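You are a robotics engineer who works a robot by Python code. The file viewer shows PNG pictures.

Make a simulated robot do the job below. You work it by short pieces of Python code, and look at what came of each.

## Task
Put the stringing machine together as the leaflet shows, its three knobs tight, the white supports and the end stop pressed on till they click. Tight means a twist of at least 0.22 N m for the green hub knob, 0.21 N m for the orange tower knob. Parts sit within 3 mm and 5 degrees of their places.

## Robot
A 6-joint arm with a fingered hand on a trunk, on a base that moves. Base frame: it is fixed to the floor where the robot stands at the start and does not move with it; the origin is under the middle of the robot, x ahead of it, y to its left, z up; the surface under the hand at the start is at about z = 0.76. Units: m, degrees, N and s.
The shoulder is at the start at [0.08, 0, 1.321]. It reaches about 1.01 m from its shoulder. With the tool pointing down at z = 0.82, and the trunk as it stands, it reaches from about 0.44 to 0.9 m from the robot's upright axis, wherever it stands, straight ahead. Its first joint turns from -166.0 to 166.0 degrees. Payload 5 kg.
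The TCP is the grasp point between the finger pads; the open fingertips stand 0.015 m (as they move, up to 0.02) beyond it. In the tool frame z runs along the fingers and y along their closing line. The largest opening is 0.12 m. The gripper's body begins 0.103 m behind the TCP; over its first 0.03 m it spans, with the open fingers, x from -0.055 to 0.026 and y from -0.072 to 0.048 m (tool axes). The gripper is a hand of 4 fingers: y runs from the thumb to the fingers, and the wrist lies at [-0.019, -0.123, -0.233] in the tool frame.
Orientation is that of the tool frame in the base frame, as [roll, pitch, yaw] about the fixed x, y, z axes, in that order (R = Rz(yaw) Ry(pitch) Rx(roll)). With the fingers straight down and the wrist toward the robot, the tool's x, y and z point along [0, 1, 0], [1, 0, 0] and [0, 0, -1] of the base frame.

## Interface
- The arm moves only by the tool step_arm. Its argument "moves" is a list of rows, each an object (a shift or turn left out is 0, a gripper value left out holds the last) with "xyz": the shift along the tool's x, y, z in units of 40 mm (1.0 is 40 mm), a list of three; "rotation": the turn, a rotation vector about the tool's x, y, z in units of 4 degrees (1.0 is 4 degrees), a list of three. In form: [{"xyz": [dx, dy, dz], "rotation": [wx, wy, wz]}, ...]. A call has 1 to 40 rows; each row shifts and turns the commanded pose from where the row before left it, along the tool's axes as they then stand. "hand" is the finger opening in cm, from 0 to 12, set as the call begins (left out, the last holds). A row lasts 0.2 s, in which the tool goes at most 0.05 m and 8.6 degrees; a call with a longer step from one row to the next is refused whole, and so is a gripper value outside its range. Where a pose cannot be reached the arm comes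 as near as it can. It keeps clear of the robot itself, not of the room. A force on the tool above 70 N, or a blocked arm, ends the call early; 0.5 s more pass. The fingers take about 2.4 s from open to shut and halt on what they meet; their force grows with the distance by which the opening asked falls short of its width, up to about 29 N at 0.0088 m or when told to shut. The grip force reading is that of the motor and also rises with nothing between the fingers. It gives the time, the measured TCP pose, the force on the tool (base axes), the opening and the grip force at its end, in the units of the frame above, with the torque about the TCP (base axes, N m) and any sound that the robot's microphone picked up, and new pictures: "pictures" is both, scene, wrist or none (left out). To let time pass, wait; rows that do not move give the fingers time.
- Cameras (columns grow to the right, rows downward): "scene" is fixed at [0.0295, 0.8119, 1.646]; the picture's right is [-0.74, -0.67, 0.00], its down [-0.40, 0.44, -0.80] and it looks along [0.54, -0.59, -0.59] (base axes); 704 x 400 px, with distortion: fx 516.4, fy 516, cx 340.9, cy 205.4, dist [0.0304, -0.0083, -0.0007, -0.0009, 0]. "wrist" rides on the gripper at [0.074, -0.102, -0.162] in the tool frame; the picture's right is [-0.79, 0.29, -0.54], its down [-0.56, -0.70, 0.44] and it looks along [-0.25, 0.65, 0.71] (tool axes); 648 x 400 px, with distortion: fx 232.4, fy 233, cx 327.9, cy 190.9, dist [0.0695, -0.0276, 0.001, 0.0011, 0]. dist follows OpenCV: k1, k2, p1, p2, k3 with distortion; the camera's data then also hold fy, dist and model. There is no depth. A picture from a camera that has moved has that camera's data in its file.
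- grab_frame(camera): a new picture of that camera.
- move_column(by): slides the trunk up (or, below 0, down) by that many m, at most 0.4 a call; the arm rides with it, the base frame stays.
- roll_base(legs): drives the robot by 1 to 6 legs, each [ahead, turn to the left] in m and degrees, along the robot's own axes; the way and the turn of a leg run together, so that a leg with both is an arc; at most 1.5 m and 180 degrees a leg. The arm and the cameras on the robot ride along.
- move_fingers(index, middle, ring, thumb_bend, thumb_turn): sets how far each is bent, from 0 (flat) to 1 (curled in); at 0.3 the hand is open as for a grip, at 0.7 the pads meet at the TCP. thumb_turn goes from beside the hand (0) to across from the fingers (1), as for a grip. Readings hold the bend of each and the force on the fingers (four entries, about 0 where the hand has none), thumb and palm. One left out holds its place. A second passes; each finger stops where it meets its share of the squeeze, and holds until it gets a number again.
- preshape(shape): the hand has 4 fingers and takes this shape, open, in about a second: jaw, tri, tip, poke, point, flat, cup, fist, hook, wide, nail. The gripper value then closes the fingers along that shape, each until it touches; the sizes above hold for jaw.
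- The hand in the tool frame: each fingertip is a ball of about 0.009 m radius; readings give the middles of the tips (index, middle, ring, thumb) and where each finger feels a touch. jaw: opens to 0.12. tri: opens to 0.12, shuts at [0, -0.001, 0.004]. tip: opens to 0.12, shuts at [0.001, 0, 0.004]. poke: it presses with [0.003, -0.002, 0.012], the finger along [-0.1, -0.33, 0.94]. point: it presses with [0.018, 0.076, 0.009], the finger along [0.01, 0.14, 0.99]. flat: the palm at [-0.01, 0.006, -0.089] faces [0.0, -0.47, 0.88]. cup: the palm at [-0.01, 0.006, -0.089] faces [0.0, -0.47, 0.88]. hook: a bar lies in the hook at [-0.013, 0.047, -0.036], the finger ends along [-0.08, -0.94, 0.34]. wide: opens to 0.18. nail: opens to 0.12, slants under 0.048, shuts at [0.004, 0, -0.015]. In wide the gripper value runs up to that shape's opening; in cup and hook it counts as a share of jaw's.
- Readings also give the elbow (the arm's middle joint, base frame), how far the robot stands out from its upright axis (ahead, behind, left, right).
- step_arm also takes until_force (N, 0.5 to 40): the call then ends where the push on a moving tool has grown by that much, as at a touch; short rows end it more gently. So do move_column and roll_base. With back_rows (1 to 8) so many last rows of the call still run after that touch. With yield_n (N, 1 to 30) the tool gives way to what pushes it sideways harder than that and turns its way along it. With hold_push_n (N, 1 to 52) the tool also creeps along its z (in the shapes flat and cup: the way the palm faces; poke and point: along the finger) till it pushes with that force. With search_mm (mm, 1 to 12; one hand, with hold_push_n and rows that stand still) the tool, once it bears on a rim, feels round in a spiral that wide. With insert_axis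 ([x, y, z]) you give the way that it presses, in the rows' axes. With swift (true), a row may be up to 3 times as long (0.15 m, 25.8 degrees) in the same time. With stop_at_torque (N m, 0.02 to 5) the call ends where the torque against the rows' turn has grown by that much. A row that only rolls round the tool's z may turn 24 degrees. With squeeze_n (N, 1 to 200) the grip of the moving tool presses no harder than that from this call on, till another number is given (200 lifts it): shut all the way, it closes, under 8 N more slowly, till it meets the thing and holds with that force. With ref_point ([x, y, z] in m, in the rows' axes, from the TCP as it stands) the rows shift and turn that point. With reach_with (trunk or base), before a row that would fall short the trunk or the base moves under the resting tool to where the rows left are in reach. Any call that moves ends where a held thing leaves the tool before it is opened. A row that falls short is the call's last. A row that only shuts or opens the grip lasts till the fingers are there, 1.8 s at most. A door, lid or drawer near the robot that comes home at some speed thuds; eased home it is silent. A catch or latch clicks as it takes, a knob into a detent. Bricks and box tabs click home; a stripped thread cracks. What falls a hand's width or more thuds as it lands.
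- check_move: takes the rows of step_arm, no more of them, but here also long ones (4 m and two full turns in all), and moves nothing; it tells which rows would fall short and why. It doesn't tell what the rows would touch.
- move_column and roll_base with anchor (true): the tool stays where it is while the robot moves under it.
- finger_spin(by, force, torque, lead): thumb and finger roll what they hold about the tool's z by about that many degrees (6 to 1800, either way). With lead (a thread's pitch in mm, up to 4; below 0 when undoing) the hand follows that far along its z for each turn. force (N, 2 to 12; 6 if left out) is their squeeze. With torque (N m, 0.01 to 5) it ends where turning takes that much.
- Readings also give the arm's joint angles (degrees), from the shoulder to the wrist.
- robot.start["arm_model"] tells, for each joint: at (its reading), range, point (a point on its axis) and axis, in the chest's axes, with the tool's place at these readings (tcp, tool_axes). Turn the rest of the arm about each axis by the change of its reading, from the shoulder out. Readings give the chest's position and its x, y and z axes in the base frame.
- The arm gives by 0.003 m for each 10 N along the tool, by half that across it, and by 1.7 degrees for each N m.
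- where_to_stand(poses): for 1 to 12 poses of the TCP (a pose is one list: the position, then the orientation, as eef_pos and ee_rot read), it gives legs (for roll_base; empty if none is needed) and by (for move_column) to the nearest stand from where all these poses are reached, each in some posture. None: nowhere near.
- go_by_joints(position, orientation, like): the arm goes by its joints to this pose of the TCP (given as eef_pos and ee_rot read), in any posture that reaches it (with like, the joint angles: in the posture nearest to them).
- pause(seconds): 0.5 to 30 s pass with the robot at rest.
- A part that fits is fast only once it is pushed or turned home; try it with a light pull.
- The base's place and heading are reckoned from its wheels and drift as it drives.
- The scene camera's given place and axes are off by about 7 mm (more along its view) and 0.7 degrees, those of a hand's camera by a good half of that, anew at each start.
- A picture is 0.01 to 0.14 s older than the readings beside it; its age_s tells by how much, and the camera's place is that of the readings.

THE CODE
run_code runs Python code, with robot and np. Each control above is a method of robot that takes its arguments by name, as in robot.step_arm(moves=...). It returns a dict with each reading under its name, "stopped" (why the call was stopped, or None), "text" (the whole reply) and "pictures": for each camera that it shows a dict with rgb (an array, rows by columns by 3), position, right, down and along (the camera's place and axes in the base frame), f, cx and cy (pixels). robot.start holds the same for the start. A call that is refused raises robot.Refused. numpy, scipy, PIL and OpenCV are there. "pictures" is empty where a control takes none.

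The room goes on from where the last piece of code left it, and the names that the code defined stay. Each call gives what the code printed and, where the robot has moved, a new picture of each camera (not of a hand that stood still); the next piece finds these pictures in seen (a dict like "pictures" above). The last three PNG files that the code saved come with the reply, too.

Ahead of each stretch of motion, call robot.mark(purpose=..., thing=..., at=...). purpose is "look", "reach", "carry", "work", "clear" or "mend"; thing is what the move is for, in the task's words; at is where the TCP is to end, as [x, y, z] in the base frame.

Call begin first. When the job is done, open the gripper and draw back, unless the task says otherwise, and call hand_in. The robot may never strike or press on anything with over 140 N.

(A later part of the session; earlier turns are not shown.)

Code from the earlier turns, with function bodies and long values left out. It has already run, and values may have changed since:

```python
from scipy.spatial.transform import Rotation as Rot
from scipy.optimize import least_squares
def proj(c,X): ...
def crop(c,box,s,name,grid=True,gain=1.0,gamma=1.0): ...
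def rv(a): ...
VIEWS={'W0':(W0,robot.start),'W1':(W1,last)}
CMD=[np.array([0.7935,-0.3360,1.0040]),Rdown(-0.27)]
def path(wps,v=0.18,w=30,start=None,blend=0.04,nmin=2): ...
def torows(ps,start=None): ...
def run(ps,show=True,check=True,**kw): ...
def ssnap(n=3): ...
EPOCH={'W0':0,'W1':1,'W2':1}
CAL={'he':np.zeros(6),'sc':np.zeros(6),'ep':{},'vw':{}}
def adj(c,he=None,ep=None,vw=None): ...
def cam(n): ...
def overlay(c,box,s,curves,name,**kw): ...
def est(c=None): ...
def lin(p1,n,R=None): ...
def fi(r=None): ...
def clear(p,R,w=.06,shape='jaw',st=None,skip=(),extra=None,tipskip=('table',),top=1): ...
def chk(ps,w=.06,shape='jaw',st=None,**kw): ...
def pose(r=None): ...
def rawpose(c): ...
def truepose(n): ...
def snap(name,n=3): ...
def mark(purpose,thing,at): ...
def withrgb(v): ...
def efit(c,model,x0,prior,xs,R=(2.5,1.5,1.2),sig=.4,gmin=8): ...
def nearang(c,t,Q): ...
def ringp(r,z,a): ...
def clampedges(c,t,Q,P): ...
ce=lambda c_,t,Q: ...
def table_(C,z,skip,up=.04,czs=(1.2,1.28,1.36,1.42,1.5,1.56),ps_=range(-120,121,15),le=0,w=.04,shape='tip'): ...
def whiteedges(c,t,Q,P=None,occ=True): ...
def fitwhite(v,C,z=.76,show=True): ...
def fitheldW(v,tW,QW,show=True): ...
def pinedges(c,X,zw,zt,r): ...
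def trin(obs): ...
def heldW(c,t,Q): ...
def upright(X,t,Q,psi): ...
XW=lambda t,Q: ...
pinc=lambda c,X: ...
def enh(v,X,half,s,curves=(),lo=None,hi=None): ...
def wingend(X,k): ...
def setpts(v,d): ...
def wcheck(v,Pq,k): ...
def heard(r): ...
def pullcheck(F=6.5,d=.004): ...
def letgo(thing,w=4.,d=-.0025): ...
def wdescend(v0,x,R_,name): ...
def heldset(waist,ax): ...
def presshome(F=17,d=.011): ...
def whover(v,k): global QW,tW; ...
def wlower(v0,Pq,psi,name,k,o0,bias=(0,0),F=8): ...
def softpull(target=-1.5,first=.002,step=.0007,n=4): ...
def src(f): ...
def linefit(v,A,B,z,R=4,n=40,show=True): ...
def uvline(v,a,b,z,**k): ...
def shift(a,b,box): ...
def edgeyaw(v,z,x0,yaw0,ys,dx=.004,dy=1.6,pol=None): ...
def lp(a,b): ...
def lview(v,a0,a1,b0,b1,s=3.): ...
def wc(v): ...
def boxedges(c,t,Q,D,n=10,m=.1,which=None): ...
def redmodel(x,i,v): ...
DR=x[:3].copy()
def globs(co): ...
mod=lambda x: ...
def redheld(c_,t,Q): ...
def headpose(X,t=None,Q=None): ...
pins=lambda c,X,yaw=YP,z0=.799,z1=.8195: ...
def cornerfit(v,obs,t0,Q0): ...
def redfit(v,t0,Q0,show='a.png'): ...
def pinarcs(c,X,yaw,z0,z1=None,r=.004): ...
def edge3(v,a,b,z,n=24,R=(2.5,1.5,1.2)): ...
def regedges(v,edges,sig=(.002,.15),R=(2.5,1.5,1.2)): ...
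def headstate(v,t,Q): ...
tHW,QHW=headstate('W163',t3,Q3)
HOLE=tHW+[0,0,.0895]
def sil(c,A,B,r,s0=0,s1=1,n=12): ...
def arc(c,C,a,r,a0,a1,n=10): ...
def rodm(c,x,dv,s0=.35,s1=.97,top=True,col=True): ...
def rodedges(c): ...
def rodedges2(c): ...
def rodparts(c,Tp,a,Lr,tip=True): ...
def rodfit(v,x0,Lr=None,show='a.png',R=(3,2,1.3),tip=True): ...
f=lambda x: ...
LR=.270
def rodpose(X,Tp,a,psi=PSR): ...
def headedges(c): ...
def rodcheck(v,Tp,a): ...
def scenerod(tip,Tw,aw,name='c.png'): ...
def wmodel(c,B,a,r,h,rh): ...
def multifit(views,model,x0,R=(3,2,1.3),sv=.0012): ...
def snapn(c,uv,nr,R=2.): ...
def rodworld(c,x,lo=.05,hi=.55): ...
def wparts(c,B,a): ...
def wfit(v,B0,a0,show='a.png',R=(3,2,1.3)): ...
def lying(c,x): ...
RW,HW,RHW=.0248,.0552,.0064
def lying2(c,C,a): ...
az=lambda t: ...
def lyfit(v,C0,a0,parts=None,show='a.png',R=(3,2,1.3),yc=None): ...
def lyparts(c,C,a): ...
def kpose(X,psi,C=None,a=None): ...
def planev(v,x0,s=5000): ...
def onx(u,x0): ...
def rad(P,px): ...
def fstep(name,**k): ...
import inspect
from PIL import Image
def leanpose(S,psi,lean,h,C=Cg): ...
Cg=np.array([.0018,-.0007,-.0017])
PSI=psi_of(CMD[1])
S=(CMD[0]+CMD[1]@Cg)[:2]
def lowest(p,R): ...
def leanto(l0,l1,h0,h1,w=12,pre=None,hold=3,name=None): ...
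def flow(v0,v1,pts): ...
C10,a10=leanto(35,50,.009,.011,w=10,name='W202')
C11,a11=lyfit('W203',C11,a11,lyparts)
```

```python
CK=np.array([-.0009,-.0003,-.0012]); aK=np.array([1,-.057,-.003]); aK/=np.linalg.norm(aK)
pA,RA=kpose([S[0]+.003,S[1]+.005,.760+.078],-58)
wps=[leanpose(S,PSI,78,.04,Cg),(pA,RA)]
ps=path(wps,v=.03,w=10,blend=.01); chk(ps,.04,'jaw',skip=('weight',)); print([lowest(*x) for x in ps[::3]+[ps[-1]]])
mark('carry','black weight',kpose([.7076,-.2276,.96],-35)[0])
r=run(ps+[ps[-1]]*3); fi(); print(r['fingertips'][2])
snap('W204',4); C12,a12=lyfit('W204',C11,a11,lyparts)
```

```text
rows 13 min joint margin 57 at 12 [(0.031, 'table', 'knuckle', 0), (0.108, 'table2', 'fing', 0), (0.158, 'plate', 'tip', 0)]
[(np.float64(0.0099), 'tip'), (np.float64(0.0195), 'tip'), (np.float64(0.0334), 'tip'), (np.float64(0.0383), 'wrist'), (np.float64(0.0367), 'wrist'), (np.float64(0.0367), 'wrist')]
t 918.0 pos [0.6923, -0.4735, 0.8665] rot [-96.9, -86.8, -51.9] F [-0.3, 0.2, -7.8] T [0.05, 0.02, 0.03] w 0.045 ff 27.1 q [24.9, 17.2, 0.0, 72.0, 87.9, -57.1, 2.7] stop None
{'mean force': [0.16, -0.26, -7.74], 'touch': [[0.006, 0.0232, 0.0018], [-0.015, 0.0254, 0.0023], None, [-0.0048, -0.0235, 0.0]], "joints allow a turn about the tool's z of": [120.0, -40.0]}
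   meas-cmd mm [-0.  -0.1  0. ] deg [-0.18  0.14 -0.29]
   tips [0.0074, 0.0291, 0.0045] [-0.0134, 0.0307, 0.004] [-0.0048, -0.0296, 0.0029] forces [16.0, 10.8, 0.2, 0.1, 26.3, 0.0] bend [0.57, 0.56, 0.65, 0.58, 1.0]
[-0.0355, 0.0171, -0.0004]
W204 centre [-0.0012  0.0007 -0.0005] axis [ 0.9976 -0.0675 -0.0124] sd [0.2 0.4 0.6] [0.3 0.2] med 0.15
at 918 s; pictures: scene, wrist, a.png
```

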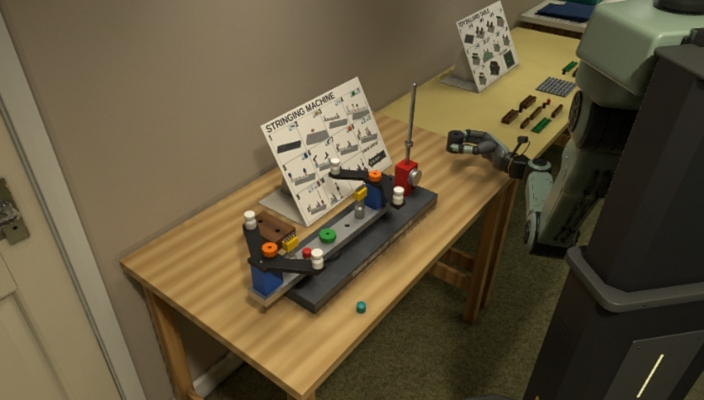

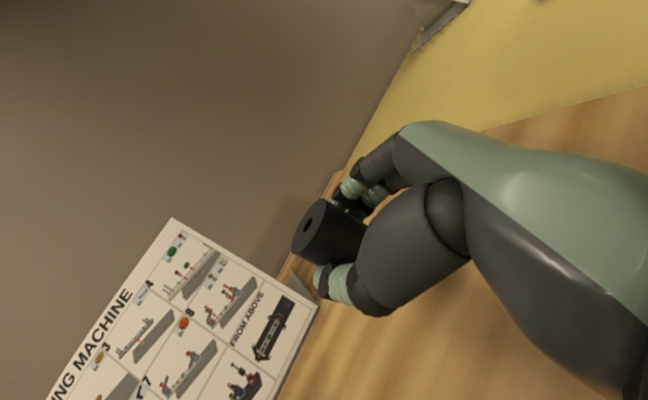

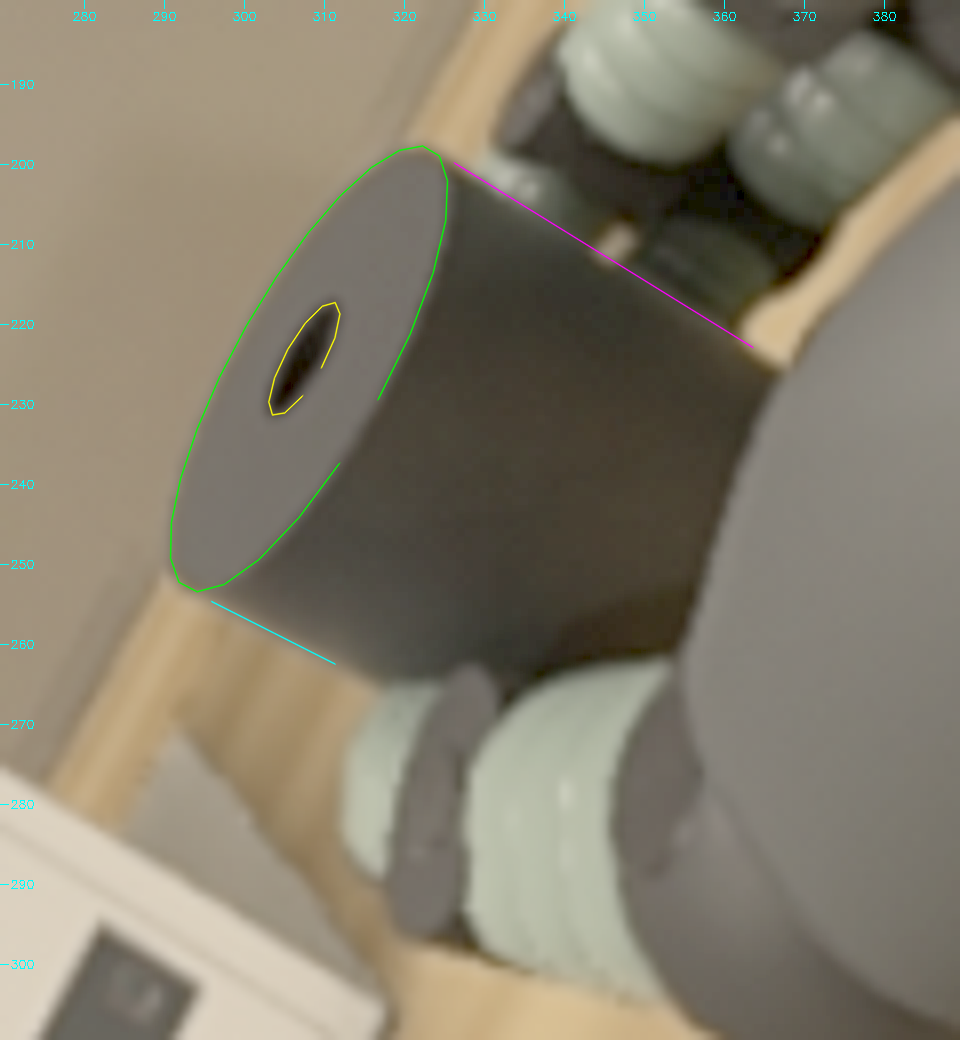

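```python
RT=np.array([.7076,-.2276,1.128])
def uvt(p,R,X): return proj(withrgb('W204'),(np.atleast_2d(X)-p)@R)
for X,psi in [((.697,-.40,.98),-48),((.700,-.36,1.05),-42),((.700,-.335,1.10),-38),((.702,-.32,1.135),-35),((.704,-.29,1.135),-35),((.705,-.27,1.135),-35),((.706,-.26,1.135),-35),((.7076,-.2276,1.135),-35)]:
    p,R=kpose(X,psi); print(X,psi,uvt(p,R,np.array([RT,RT-[0,0,.06],[.7076,-.2276,.959],HOLE])).round(0).tolist(),clear(p,R,.04,'jaw',skip=('weight',)))
```

```text
(0.697, -0.4, 0.98) -48 [[68.0, 362.0], [152.0, 386.0], [273.0, 419.0], [334.0, 437.0]] ((0.132, 'rod', 'tip'), 46.78700433248888)
(0.7, -0.36, 1.05) -42 [[197.0, 335.0], [261.0, 357.0], [352.0, 390.0], [401.0, 408.0]] ((0.095, 'rod', 'tip'), 40.790290991584044)
(0.7, -0.335, 1.1) -38 [[267.0, 324.0], [319.0, 345.0], [398.0, 379.0], [440.0, 397.0]] ((0.072, 'rod', 'tip'), 36.80866583504758)
(0.702, -0.32, 1.135) -35 [[307.0, 323.0], [354.0, 344.0], [427.0, 376.0], [466.0, 394.0]] ((0.067, 'rod', 'tip'), 34.246402516240906)
(0.704, -0.29, 1.135) -35 [[325.0, 303.0], [373.0, 326.0], [446.0, 362.0], [485.0, 381.0]] ((0.044, 'rod', 'tip'), 32.0164996497073)
(0.705, -0.27, 1.135) -35 [[337.0, 289.0], [385.0, 314.0], [459.0, 352.0], [498.0, 372.0]] ((0.033, 'rod', 'tip'), 29.12571069742083)
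(0.706, -0.26, 1.135) -35 [[344.0, 283.0], [392.0, 308.0], [466.0, 347.0], [505.0, 368.0]] ((0.029, 'rod', 'tip'), 27.78752752334887)
(0.7076, -0.2276, 1.135) -35 [[366.0, 258.0], [415.0, 286.0], [489.0, 329.0], [527.0, 352.0]] ((0.009, 'rod', 'tip'), 23.487684250629655)
at 918 s; pictures: none, as the robot has not moved
```

```python
CK=np.array([-.0012,0,-.0012]); aK=a12.copy()
pB,RB=kpose([.698,-.425,.975],-46)
ps=path([(pB,RB)],v=.045,w=8); chk(ps,.04,'jaw',skip=('weight',))
r=run(ps); fi(); print(r['fingertips'][2])
snap('W205',4); C13,a13=lyfit('W205',C12,a12,lyparts)
```

```text
rows 19 min joint margin 44 at 18 [(0.047, 'table', 'palm', 0), (0.123, 'table2', 'knuckle', 0), (0.157, 'rod', 'tip', 18), (0.158, 'collar', 'tip', 16)]
t 922.1 pos [0.6964, -0.4306, 1.0053] rot [-103.7, -86.0, -33.1] F [1.0, 0.3, -8.7] T [-0.01, 0.0, 0.01] w 0.0445 ff 26.2 q [24.1, 21.2, 0.0, 90.1, 78.9, -71.3, 26.3] stop None
{'touch': [[0.0068, 0.0228, 0.0019], [-0.0143, 0.0252, 0.0022], None, [-0.0057, -0.0239, -0.0003]], "joints allow a turn about the tool's z of": [80.0, -80.0]}
   meas-cmd mm [ 0.1 -0.2  1.5] deg [-0.15  0.18 -0.29]
   tips [0.0066, 0.0282, 0.0056] [-0.0134, 0.0307, 0.004] [-0.0048, -0.0296, 0.0029] forces [15.9, 10.8, 0.2, 0.1, 26.3, 0.1] bend [0.57, 0.56, 0.65, 0.58, 1.0]
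[-0.0355, 0.0171, -0.0004]
W205 centre [-0.0012 -0.     -0.0016] axis [ 0.9974 -0.0699 -0.0183] sd [0.2 0.4 0.6] [0.3 0.3] med 0.13
at 922 s; pictures: scene, wrist, a.png
```

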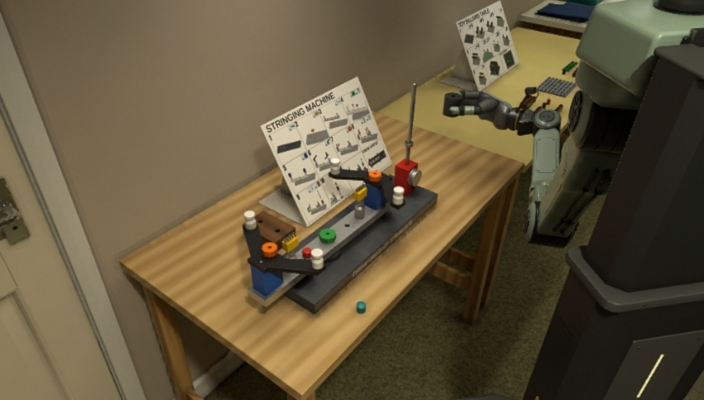

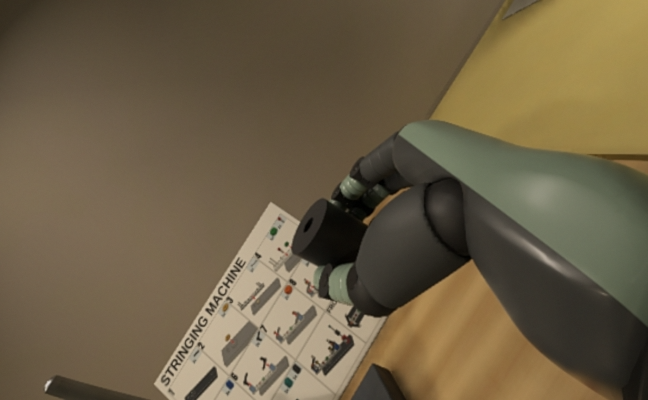

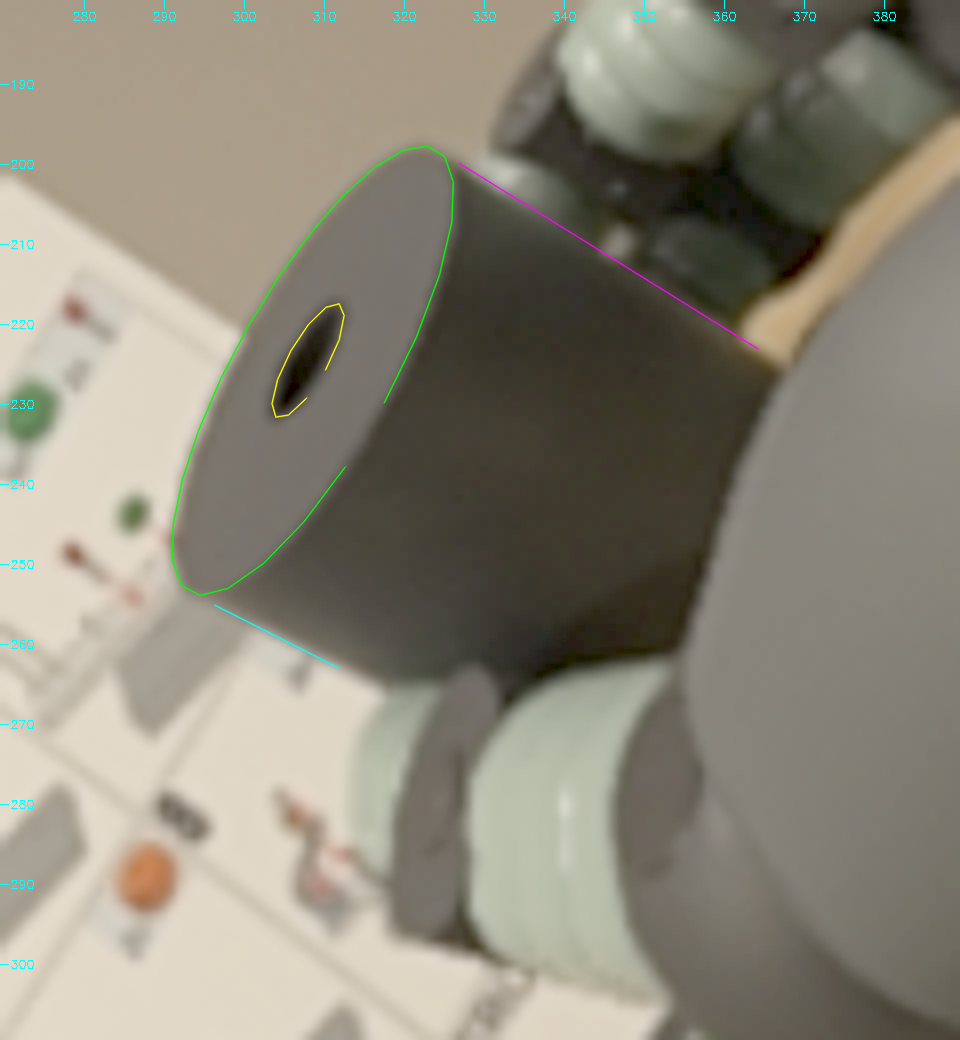

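```python
aK=a13.copy(); PSI=-30
pB,RB=kpose([.703,-.322,1.138],PSI)
ps=path([kpose([.700,-.385,1.09],-36),(pB,RB)],v=.045,w=8,blend=.03); chk(ps,.04,'jaw',skip=('weight',))
r=run(ps); fi(); print(r['fingertips'][2])
snap('W206',6); C14,a14=lyfit('W206',C13,a13,lyparts,show=None)
c=wc('W206'); overlay(c,(270,270,520,400),5,rodworld(c,np.zeros(3))+list(boxedges(c,tHW,QHW,DR,m=0).values()),'a.png',gamma=.6)
```

```text
rows 25 min joint margin 30 at 24 [(0.072, 'rod', 'tip', 24), (0.158, 'collar', 'tip', 0), (0.177, 'red', 'tip', 0), (0.186, 'table', 'upper', 22)]
t 927.5 pos [0.703, -0.3258, 1.1665] rot [-108.2, -85.7, -12.4] F [-0.4, 1.3, -7.8] T [0.05, 0.0, 0.03] w 0.0444 ff 26.6 q [18.6, 30.1, 0.0, 106.1, 79.7, -85.2, 49.5] stop None
{'touch': [[0.0068, 0.0237, 0.0028], [-0.015, 0.0246, 0.0019], None, [-0.0043, -0.0239, 0.0002]], "joints allow a turn about the tool's z of": [50.0, -120.0]}
   meas-cmd mm [ 1.1  1.4 -0.3] deg [-0.21  0.21 -0.09]
   tips [0.0066, 0.0282, 0.0056] [-0.0134, 0.0307, 0.004] [-0.0048, -0.0296, 0.0029] forces [15.7, 10.7, 0.4, 0.0, 25.9, 0.1] bend [0.57, 0.56, 0.65, 0.58, 1.0]
[-0.0355, 0.0171, -0.0004]
W206 centre [-0.0013 -0.0001 -0.0023] axis [ 0.9966 -0.0796 -0.0222] sd [0.2 0.4 0.6] [0.3 0.2] med 0.15
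at 928 s; pictures: scene, wrist, a.png
```

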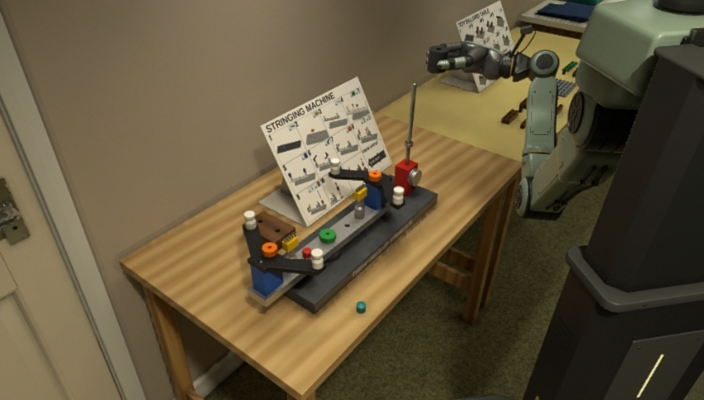

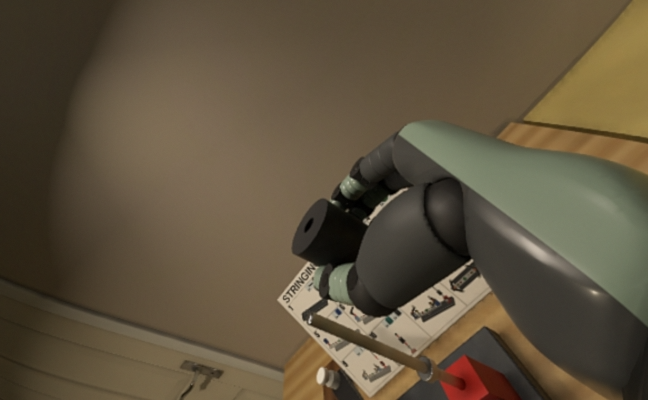

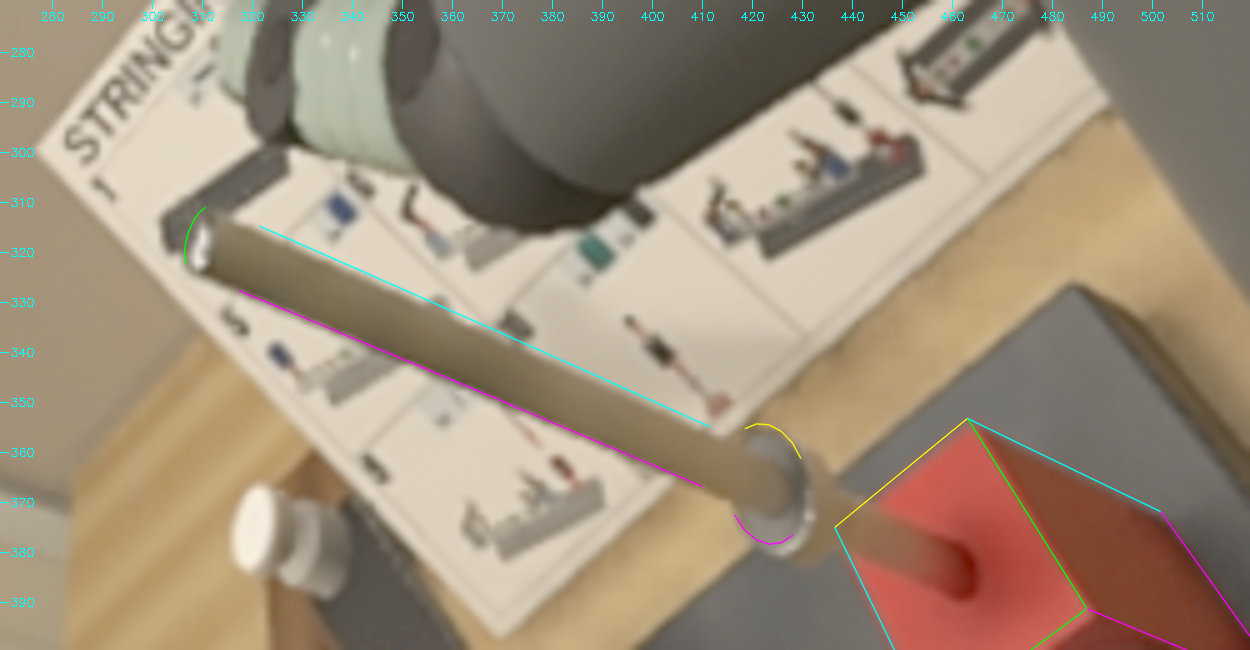

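```python
def hd2(c):
    E=boxedges(c,tHW,QHW,DR,n=14,m=.08); out=[]
    for k,e in E.items():
        u=proj(c,e); ok=(u[:,1]<396)
        if ok.sum()>=4: out.append((k,e[ok],u[ok][[0,-1]].round(0).tolist()))
    return out
for k,e,u in hd2(c): print(k,len(e),u)
def rodreg(v,keys,lo=.06,hi=.5,sp=.003,sr=.15,srod=.0012):
    base=adj(VIEWS[v][0],CAL['he']); e=CAL['ep'].get(EPOCH[v]); rgb=withrgb(v)['rgb']; x=np.zeros(9)
    mk=lambda x:dict(adj(base,None,e,x[:6]),rgb=rgb); H=[q for k,q,u in hd2(mk(x)) if k in keys]
    def mod(c,x):
        m=rodworld(c,x[6:],lo,hi); return m[:2]+H
    for R_ in (3,2,1.3):
        c=mk(x); U=[proj(c,k) for k in mod(c,x)]; N=[]
        for u_ in U: tg=np.gradient(u_,axis=0); n_=np.c_[tg[:,1],-tg[:,0]]; N.append(n_/np.linalg.norm(n_,axis=1)[:,None])
        U,N=np.vstack(U),np.vstack(N); d,gg=snapn(c,U,N,R_); E=U+d[:,None]*N; w=(gg>6)*1.
        f=lambda x:np.r_[w*((proj(mk(x),np.vstack(mod(mk(x),x)))-E)*N).sum(1)/.4,x/np.r_[sp,sp,.0012,[np.radians(sr)]*3,srod,srod,.001]]
        s=least_squares(f,x,loss='soft_l1',x_scale=.001); x=s.x
    CAL['vw'][v]=x[:6]; c=mk(x); print(v,(x[:3]*1e3).round(1),np.degrees(x[3:6]).round(2),'rod',(x[6:]*1e3).round(1),'med %.2f'%(np.median(abs(s.fun[:-9]))*.4))
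    overlay(c,(290,290,520,400),5,rodworld(c,x[6:],lo,hi)+H,'a.png',gamma=.6); return x
```

```text
y+z+ 14 [[438.0, 373.0], [461.0, 355.0]]
x+z- 10 [[518.0, 395.0], [503.0, 374.0]]
x-z+ 8 [[446.0, 395.0], [438.0, 378.0]]
x+z+ 14 [[485.0, 388.0], [465.0, 356.0]]
x+y+ 14 [[499.0, 370.0], [466.0, 355.0]]
at 928 s; pictures: none, as the robot has not moved
```

```python
x206=rodreg('W206',('y+z+','x+z-','x-z+','x+z+','x+y+'))
pT,RTr=truepose('W206'); pm,Rm=pose(); print('true',pT,'meas',pm,'cmd',CMD[0]); print(np.degrees(Rot.from_matrix(RTr@Rm.T).as_rotvec()).round(2))
RT=np.array([HOLE[0]+x206[6],HOLE[1]+x206[7],1.1285+x206[8]]); print('rod top',RT,'tool',RTr.T@(RT-pT))
S_=ssnap(10); cS=dict(cam(S_),rgb=S_['rgb'])
Cw=pT+RTr@C14; aw=RTr@a14; print('weight axis world',aw)
a=overlay(cS,(400,35,460,105),12,sil(cS,Cw-aw*HW/2,Cw+aw*HW/2,RW,0,1,6)+[arc(cS,Cw+aw*HW/2,aw,RW,0,360,30),arc(cS,Cw-aw*HW/2,aw,RW,0,360,30)]+rodworld(cS,x206[6:])[:3],None,gamma=.6)
Image.fromarray(np.hstack([a,crop(cS,(400,35,460,105),12,None,gamma=.6)])).save('c.png')
```

```text
W206 [ 1.4  2.5 -1.2] [-0.21 -0.1  -0.04] rod [-0.   0.9 -0. ] med 0.20
true [ 0.7052 -0.317   1.1658] meas [ 0.7048 -0.3196  1.1665] cmd [ 0.7037 -0.321   1.1668]
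[-0.14  0.08 -0.16]
rod top [ 0.7075 -0.2263  1.1285] tool [-0.0382 -0.0411  0.0805]
weight axis world [-0.0051  0.0078  1.    ]
at 928 s; pictures: a.png, c.png
```

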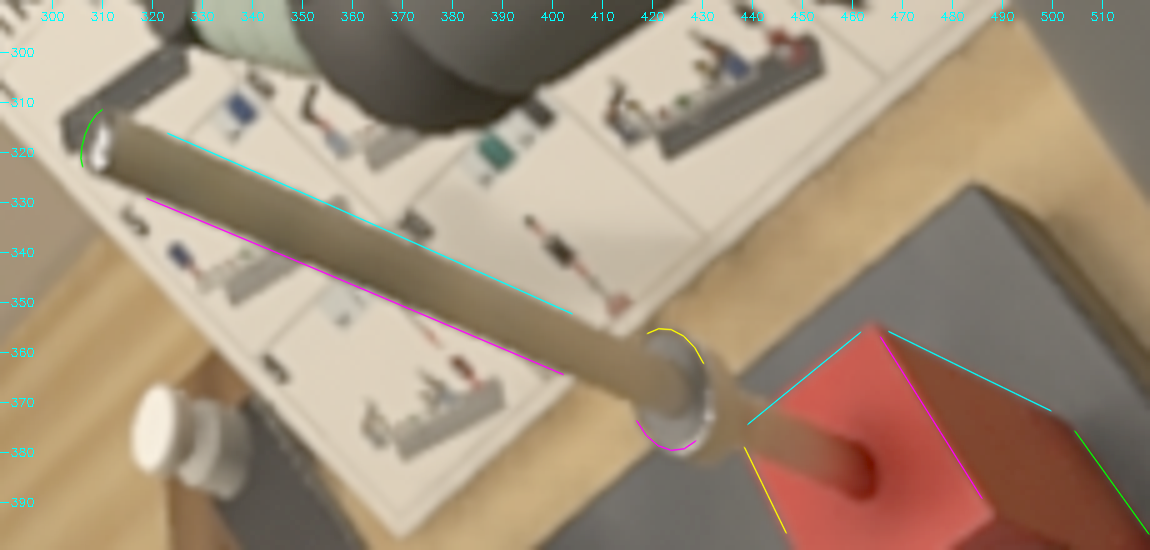

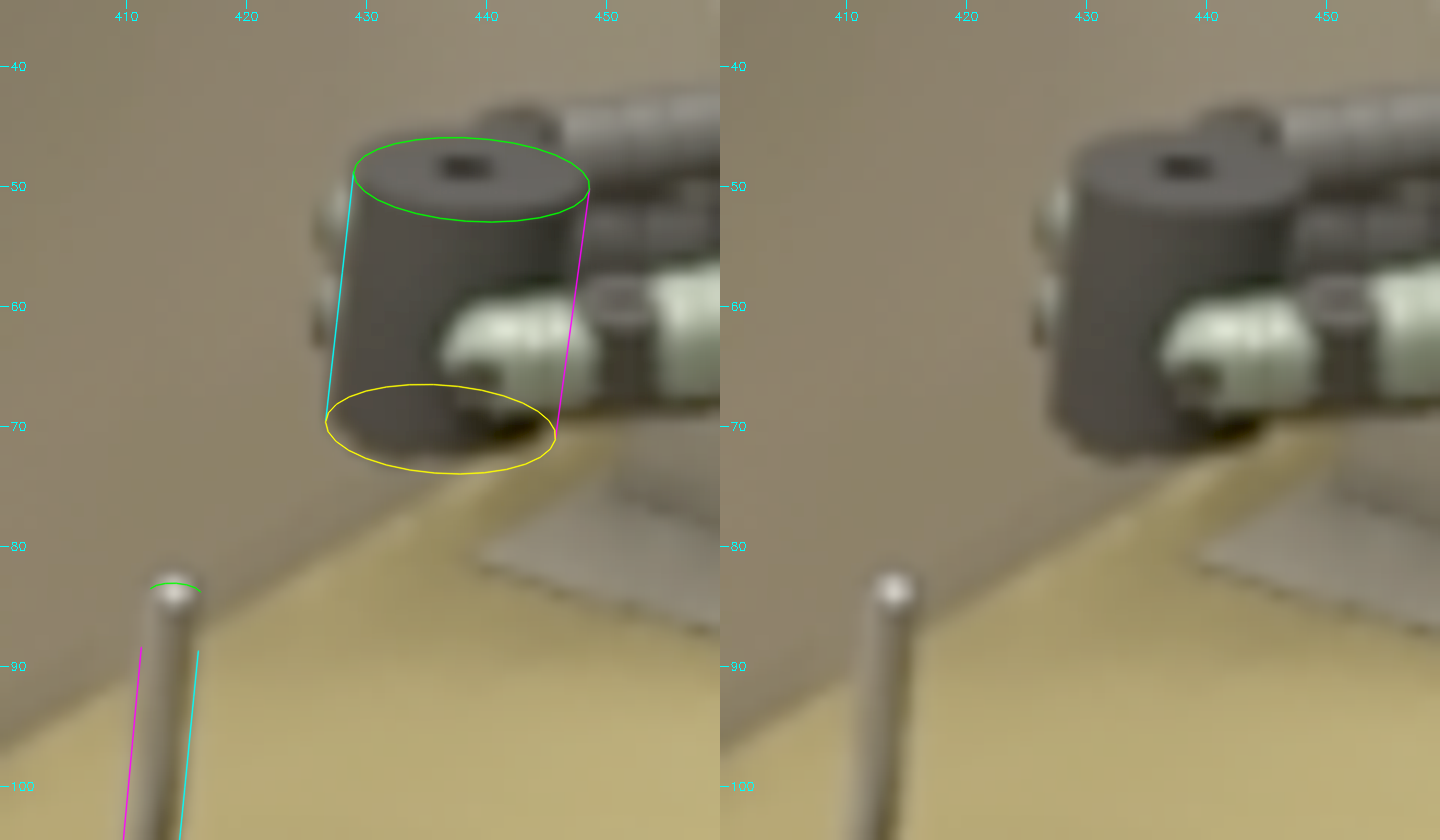

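```python
OFFp=pT-pm; OFFR=RTr@Rm.T
def aim(X,C,a,R,up=np.array([0,.003,1.])):
    "command pose (measured frame) that puts the weight's bottom centre at true point X, axis along up"
    Rt=OFFR@R; w=Rt@a; up=up/np.linalg.norm(up); Rt=rv(np.cross(w,up))@Rt
    return np.array(X)-Rt@(C-a*HW/2)-OFFp, OFFR.T@Rt
pC,RC=aim(RT+[0,0,.006],C14,a14,Rm)
RC=(CMD[1]@Rm.T)@RC   # keep the sag allowance
ps=path([(pC,RC)],v=.04,w=8); chk(ps,.04,'jaw',skip=('weight',))
r=run(ps); fi()
snap('W207',6); C15,a15=lyfit('W207',C14,a14,lyparts,show=None)
def wstate(C,a,v=None):
    pm,Rm=pose() if v is None else est(VIEWS[v][0]); p,R=pm+OFFp,OFFR@Rm; aw=R@a; B=p+R@(C-a*HW/2); print('bottom',B.round(4),'- rod top',((B-RT)*1e3).round(1),'axis',aw.round(4)); return B,aw
B,aw=wstate(C15,a15); wstate(C15,a15,'W207')
def scenew(B,aw,box_=(395,48,440,108),n=14,xr=None):
    S_=ssnap(12); cS=dict(cam(S_),rgb=S_['rgb']); xr=x206[6:] if xr is None else xr
    wm_=lambda x:(lambda B_:sil(cS,B_,B_+aw*HW,RW,.1,.9,10)+[arc(cS,B_+aw*HW,aw,RW,0,345,24),arc(cS,B_,aw,RW,-80,80,12)])(B+x[0]*az(33.)+[0,0,x[1]])
    rm_=lambda x:rodworld(cS,xr+np.r_[(x[0]*az(33.))[:2],0],.03,.3)[:2]
    xw,sw,_,mw=efit(cS,wm_,np.zeros(2),lambda x:x/.005,[.001]*2,R=(2,1.3,1),gmin=3)
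    xr_,sr,_,mr=efit(cS,rm_,np.zeros(1),lambda x:x/.005,[.001],R=(1.5,1.2,1),gmin=3)
    print('scene: weight along az33 %.1f dz %.1f (med %.2f) rod %.1f (med %.2f)'%(xw[0]*1e3,xw[1]*1e3,mw,xr_[0]*1e3,mr))
    a=overlay(cS,box_,n,wm_(xw)+rm_(xr_),None,gamma=.6); Image.fromarray(np.hstack([a,crop(cS,box_,n,None,gamma=.6)])).save('c.png'); return cS
cS=scenew(B,aw)
```

```text
rows 15 min joint margin 27 at 14 [(0.008, 'rod', 'tip', 13), (0.157, 'collar', 'tip', 12), (0.168, 'table', 'upper', 13)]
t 930.7 pos [0.7081, -0.2313, 1.1633] rot [-108.2, -85.7, -12.4] F [-0.6, -0.3, -7.9] T [0.02, 0.03, 0.0] w 0.0445 ff 25.6 q [11.1, 22.2, 0.0, 120.0, 73.2, -81.8, 56.5] stop None
{'touch': [[0.0067, 0.0224, 0.0019], [-0.0155, 0.0245, 0.003], [-0.028, 0.016, 0.0004], [-0.0056, -0.0235, -0.0001]], "joints allow a turn about the tool's z of": [50.0, -140.0]}
   meas-cmd mm [ 0.6  1.8 -0.7] deg [-0.49 -0.08 -0.09]
   tips [0.0066, 0.0282, 0.0056] [-0.0134, 0.0307, 0.004] [-0.0048, -0.0296, 0.0029] forces [15.6, 10.5, 0.3, 0.1, 25.9, 0.0] bend [0.57, 0.56, 0.65, 0.58, 1.0]
W207 centre [-0.0014 -0.0001 -0.0023] axis [ 0.9966 -0.0786 -0.0263] sd [0.2 0.4 0.6] [0.3 0.2] med 0.15
bottom [ 0.7083 -0.2244  1.1337] - rod top [0.8 1.8 5.2] axis [-0.0064  0.0038  1.    ]
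bottom [ 0.7081 -0.2246  1.1337] - rod top [0.7 1.7 5.2] axis [-0.0053  0.0032  1.    ]
scene: weight along az33 -0.1 dz 2.1 (med 0.29) rod -1.4 (med 0.38)
at 931 s; pictures: scene, wrist, c.png
```

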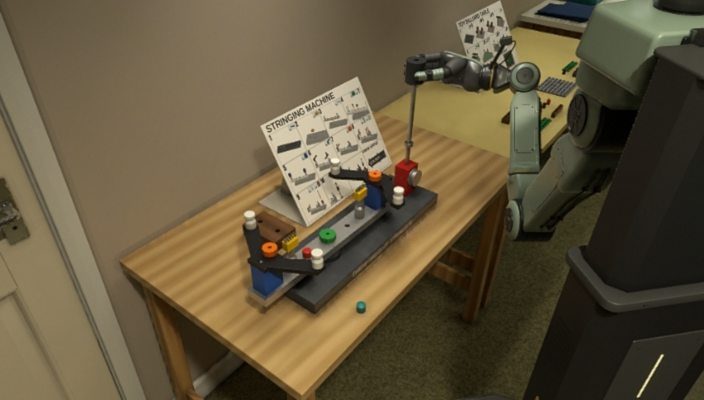

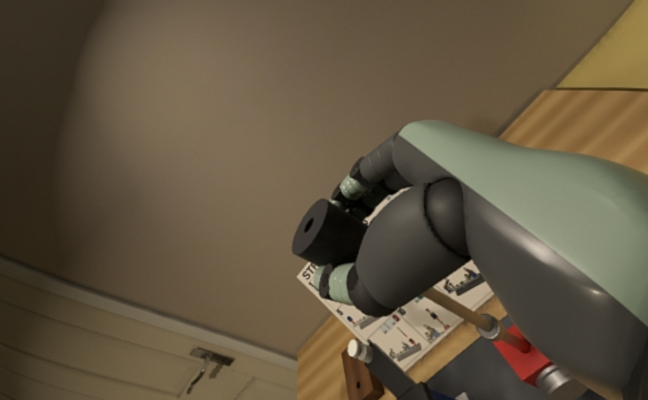

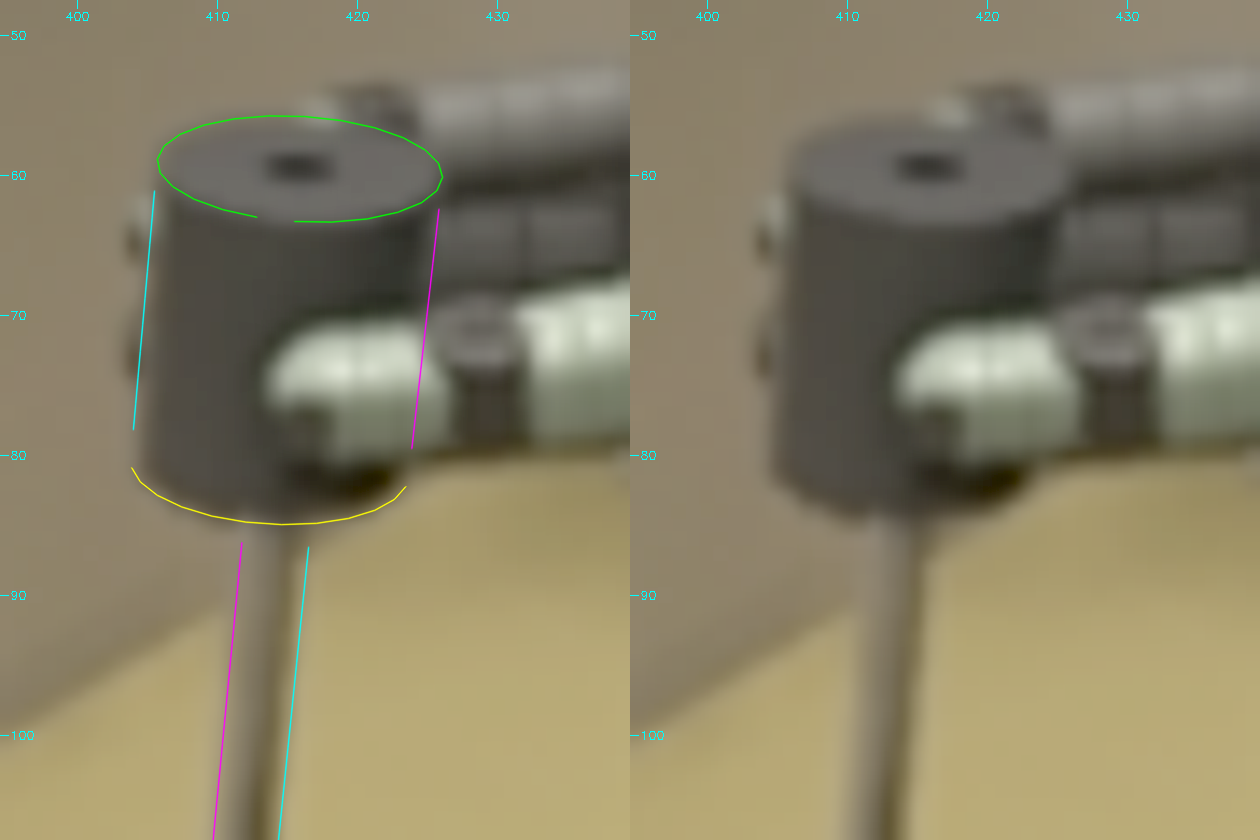

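```python
c=wc('W207')
for k,e,u in hd2(c): print(k,len(e),u)
v='W207'; base=adj(VIEWS[v][0],CAL['he']); e_=CAL['ep'].get(EPOCH[v])
c=dict(adj(base,None,e_,x206[:6]),rgb=withrgb(v)['rgb'])
m=rodworld(c,x206[6:],.38,.66)
overlay(c,(410,270,570,400),7,m[:2]+m[3:]+list(boxedges(c,tHW,QHW,DR,m=0).values()),'a.png',gamma=.6)
U=[proj(c,k) for k in m[:2]]
for u_ in U:
    tg=np.gradient(u_,axis=0); n_=np.c_[tg[:,1],-tg[:,0]]; n_/=np.linalg.norm(n_,axis=1)[:,None]; d,gg=snapn(c,u_,n_,2.); print(n_[0].round(2),d.round(1),gg.round(0))
p_,R_=rawpose(adj(VIEWS[v][0],None,e_,x206[:6])); print('bottom by camera pose',((p_+R_@(C15-a15*HW/2)-RT)*1e3).round(1),(R_@a15).round(4))
```

```text
y-z- 13 [[565.0, 395.0], [593.0, 376.0]]
y-z+ 14 [[523.0, 378.0], [556.0, 355.0]]
y+z+ 14 [[493.0, 340.0], [520.0, 318.0]]
x+z- 14 [[593.0, 371.0], [563.0, 342.0]]
x-z+ 14 [[518.0, 377.0], [493.0, 344.0]]
x+z+ 14 [[556.0, 349.0], [526.0, 319.0]]
x-y- 12 [[552.0, 395.0], [524.0, 382.0]]
x+y- 14 [[593.0, 372.0], [563.0, 354.0]]
x+y+ 14 [[558.0, 338.0], [526.0, 318.0]]
[ 0.49 -0.87] [ 1.3  1.1  1.1  1.3  1.   1.1 -1.8  0.8  1.1 -0.5  1.1  1.   1.4 -1.9] [119.  87.  91.  78.  91.  84.   9.  38.  49.  47.  45.  59.  49.  31.]
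[ 0.51 -0.86] [ 0.9  0.7  0.8  0.6  0.7  0.5  0.7  0.9  1.  -0.2  0.1  0.8 -1.  -0.8] [ 95. 120. 105. 112. 111. 108.  90.  75.  21.   6.  11.  10.  12.  13.]
bottom by camera pose [1.8 1.  4.6] [-0.0078  0.0041  1.    ]
at 931 s; pictures: a.png
```

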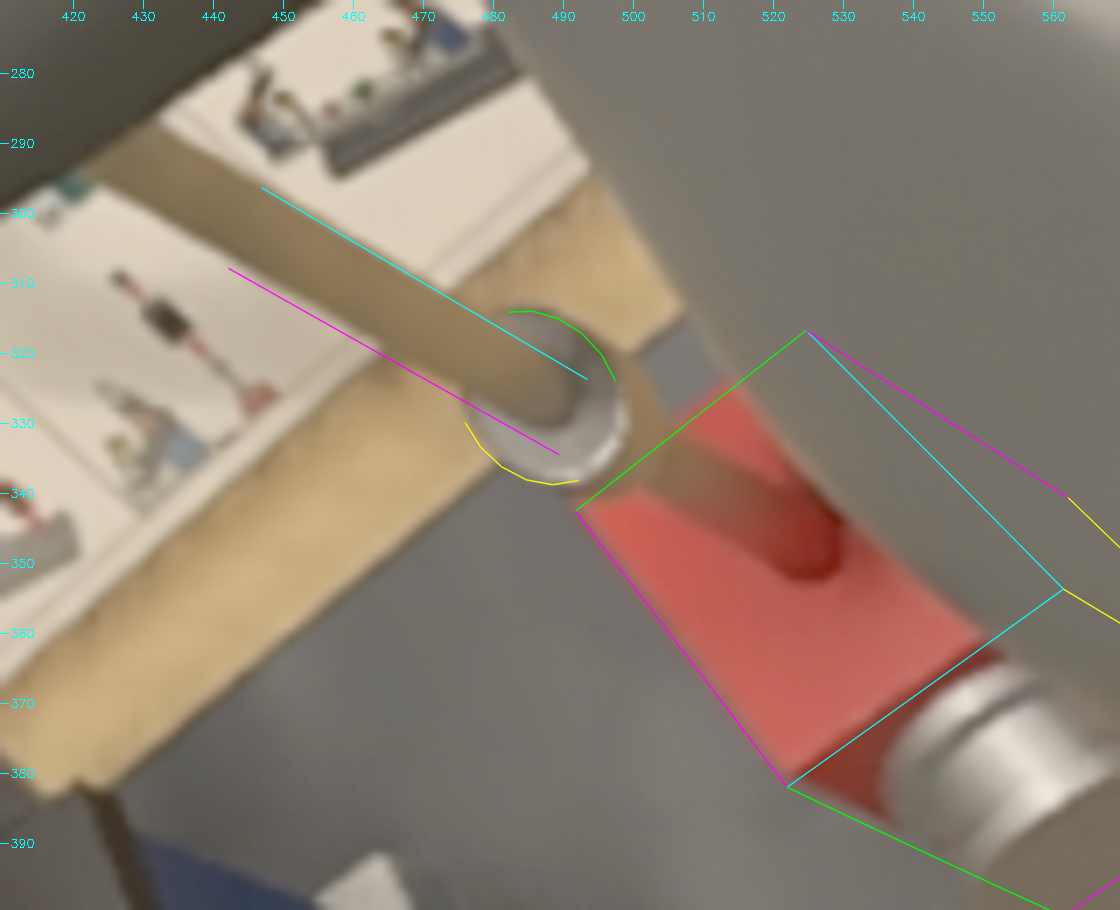

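```python
def adjust(d,tilt=None,C=None,a=None):
    "new command: shift the weight's bottom by d (world), tilt about it"
    Bt=C-a*HW/2; Bc=CMD[0]+CMD[1]@Bt; R=CMD[1] if tilt is None else rv(np.array(tilt))@CMD[1]
    return Bc+np.array(d)-R@Bt,R
p1,R1=adjust([-.0007,-.0016,-.003],[0,.005,0],C15,a15)
r=run(lin(p1,2,R1)); B,aw=wstate(C15,a15)
snap('W208',3); wstate(C15,a15,'W208');
```

```text
t 931.4 pos [0.7081, -0.2314, 1.1609] rot [-105.3, -85.1, -15.3] F [-0.1, -0.7, -6.6] T [0.02, -0.02, -0.02] w 0.0445 ff 26.8 q [11.2, 22.0, 0.0, 119.8, 73.2, -81.8, 56.6] stop None
{'touch': [[0.0073, 0.0224, 0.0028], [-0.0155, 0.0248, 0.0021], [-0.0277, 0.0159, 0.0002], [-0.0053, -0.0243, 0.0]], "joints allow a turn about the tool's z of": [50.0, -140.0]}
   meas-cmd mm [ 1.2  3.3 -0.1] deg [-0.12  0.16 -0.1 ]
bottom [ 0.7081 -0.2244  1.1313] - rod top [0.6 1.9 2.8] axis [ 0.0029 -0.0026  1.    ]
bottom [ 0.7082 -0.225   1.1312] - rod top [0.7 1.2 2.7] axis [ 0.0018 -0.0029  1.    ]
at 931 s; pictures: scene, wrist
```

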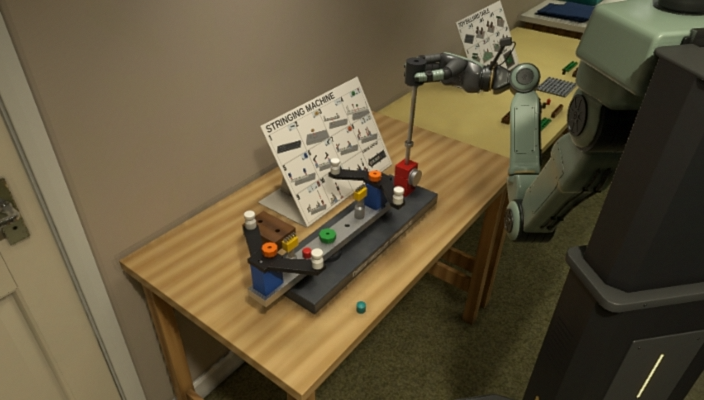

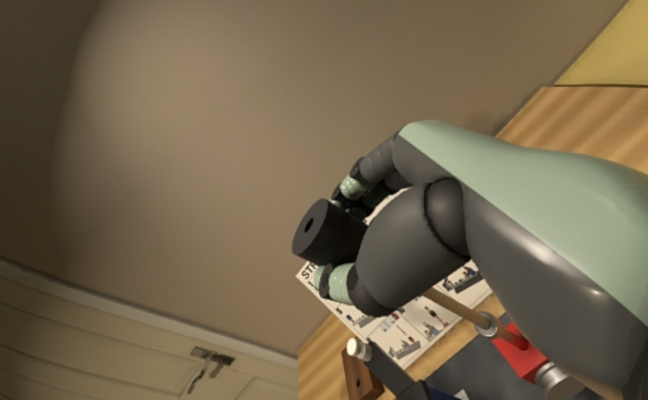

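```python
def lateral(v,C,a,lo=.36,hi=.56):
    "fit the rod's visible piece in the tool frame along the known vertical; gives its offset across the line of sight"
    c=withrgb(v); p_,R_=est(VIEWS[v][0]); p_,R_=p_+OFFp,OFFR@R_; up=R_.T@np.array([0,.003,1.]); Tp=R_.T@(RT-p_)
    los=Tp-np.array(c['position']); los-=up*(los@up); los/=np.linalg.norm(los); lat=np.cross(up,los)
    mod=lambda x:sil(c,Tp+lat*x[0],Tp+lat*x[0]-up*LR,.006,lo,hi,14)
    x,sd,E,m=efit(c,mod,np.zeros(1),lambda x:x/.005,[.001],R=(3,2,1.3),gmin=25)
    B=C-a*HW/2; d=B-(Tp+lat*x[0]); print(v,'rod shift %.1f; weight - rod: lateral %.1f (world dir %s) depth %.1f height %.1f med %.2f'%(x[0]*1e3,d@lat*1e3,(R_@lat).round(2),d@los*1e3,d@up*1e3,m))
lateral('W207',C15,a15); lateral('W208',C15,a15)
cS=scenew(*wstate(C15,a15,'W208'))
```

```text
W207 rod shift 1.0; weight - rod: lateral 0.3 (world dir [-0.47  0.88 -0.  ]) depth 1.3 height 4.2 med 0.18
W208 rod shift 0.8; weight - rod: lateral -0.0 (world dir [-0.48  0.88 -0.  ]) depth 1.2 height 2.7 med 0.13
bottom [ 0.7082 -0.225   1.1312] - rod top [0.7 1.2 2.7] axis [ 0.0018 -0.0029  1.    ]
scene: weight along az33 0.2 dz 1.6 (med 0.38) rod -2.2 (med 0.52)
at 932 s; pictures: c.png
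```

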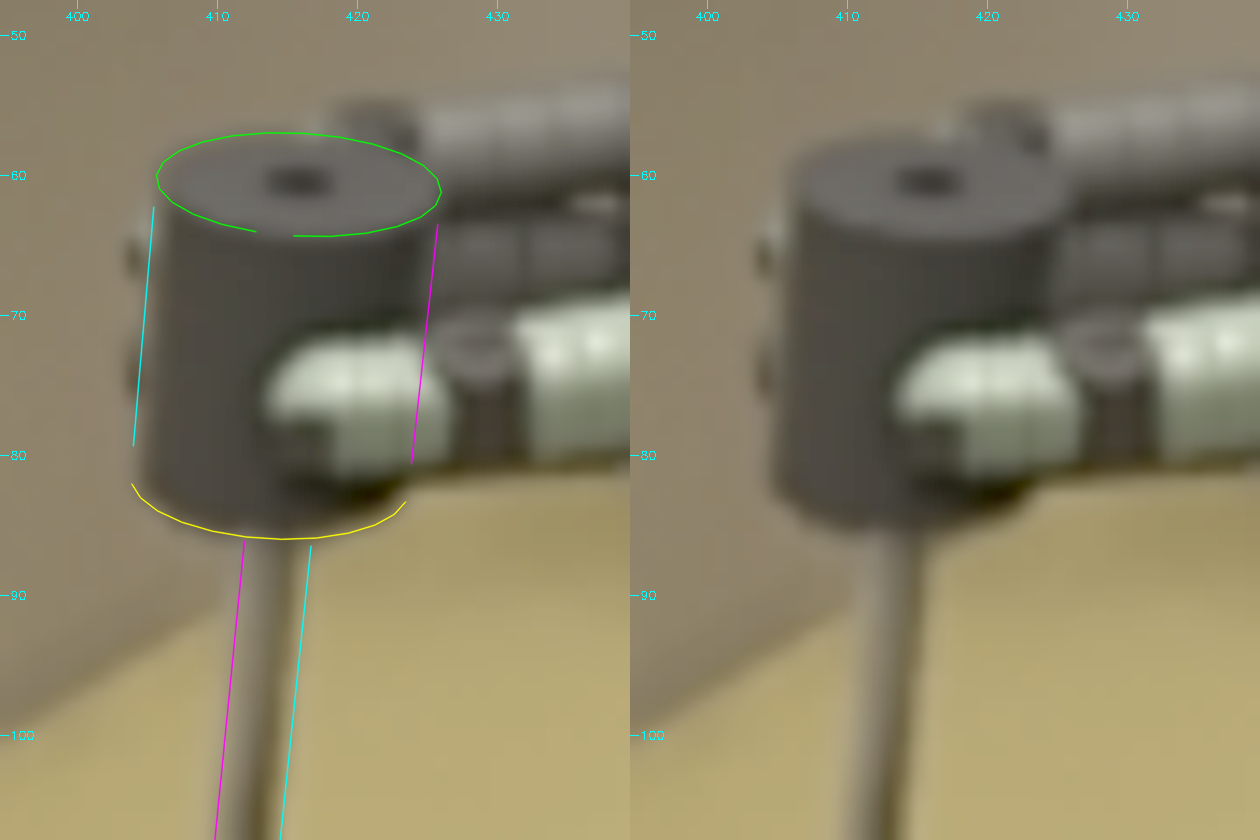

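```python
r=run(lin(CMD[0]+[0,0,-.016],10),until_force=4); fi()
snap('W209',4); C16,a16=lyfit('W209',C15,a15,lyparts,show=None); B,aw=wstate(C16,a16,'W209'); lateral('W209',C16,a16,.42,.6); cS=scenew(B,aw)
```

```text
t 934.0 pos [0.7073, -0.2327, 1.1441] rot [-105.3, -85.1, -15.3] F [-0.3, -0.2, -7.8] T [0.04, 0.01, 0.02] w 0.0445 ff 26.4 q [11.2, 20.3, 0.0, 118.8, 73.6, -81.1, 54.0] stop None
{'touch': [[0.0075, 0.0237, 0.0024], [-0.0148, 0.0246, 0.0021], [-0.0288, 0.015, 0.0001], [-0.0054, -0.0232, -0.0003]], "joints allow a turn about the tool's z of": [50.0, -130.0]}
   meas-cmd mm [ 0.4  2.  -0.9] deg [-0.12  0.16 -0.1 ]
   tips [0.0066, 0.0282, 0.0056] [-0.0134, 0.0307, 0.004] [-0.0048, -0.0296, 0.0029] forces [15.6, 10.6, 0.4, 0.0, 25.8, 0.1] bend [0.57, 0.56, 0.65, 0.58, 1.0]
W209 centre [-0.0015 -0.0001 -0.0022] axis [ 0.9964 -0.0793 -0.0287] sd [0.2 0.4 0.6] [0.3 0.3] med 0.12
bottom [ 0.7074 -0.2256  1.1143] - rod top [ -0.1   0.7 -14.2] axis [ 0.0007 -0.0059  1.    ]
W209 rod shift 0.7; weight - rod: lateral -0.0 (world dir [-0.48  0.88 -0.  ]) depth 0.2 height -14.2 med 0.16
scene: weight along az33 -0.1 dz 2.4 (med 0.39) rod -1.9 (med 0.55)
at 934 s; pictures: scene, wrist, c.png
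```

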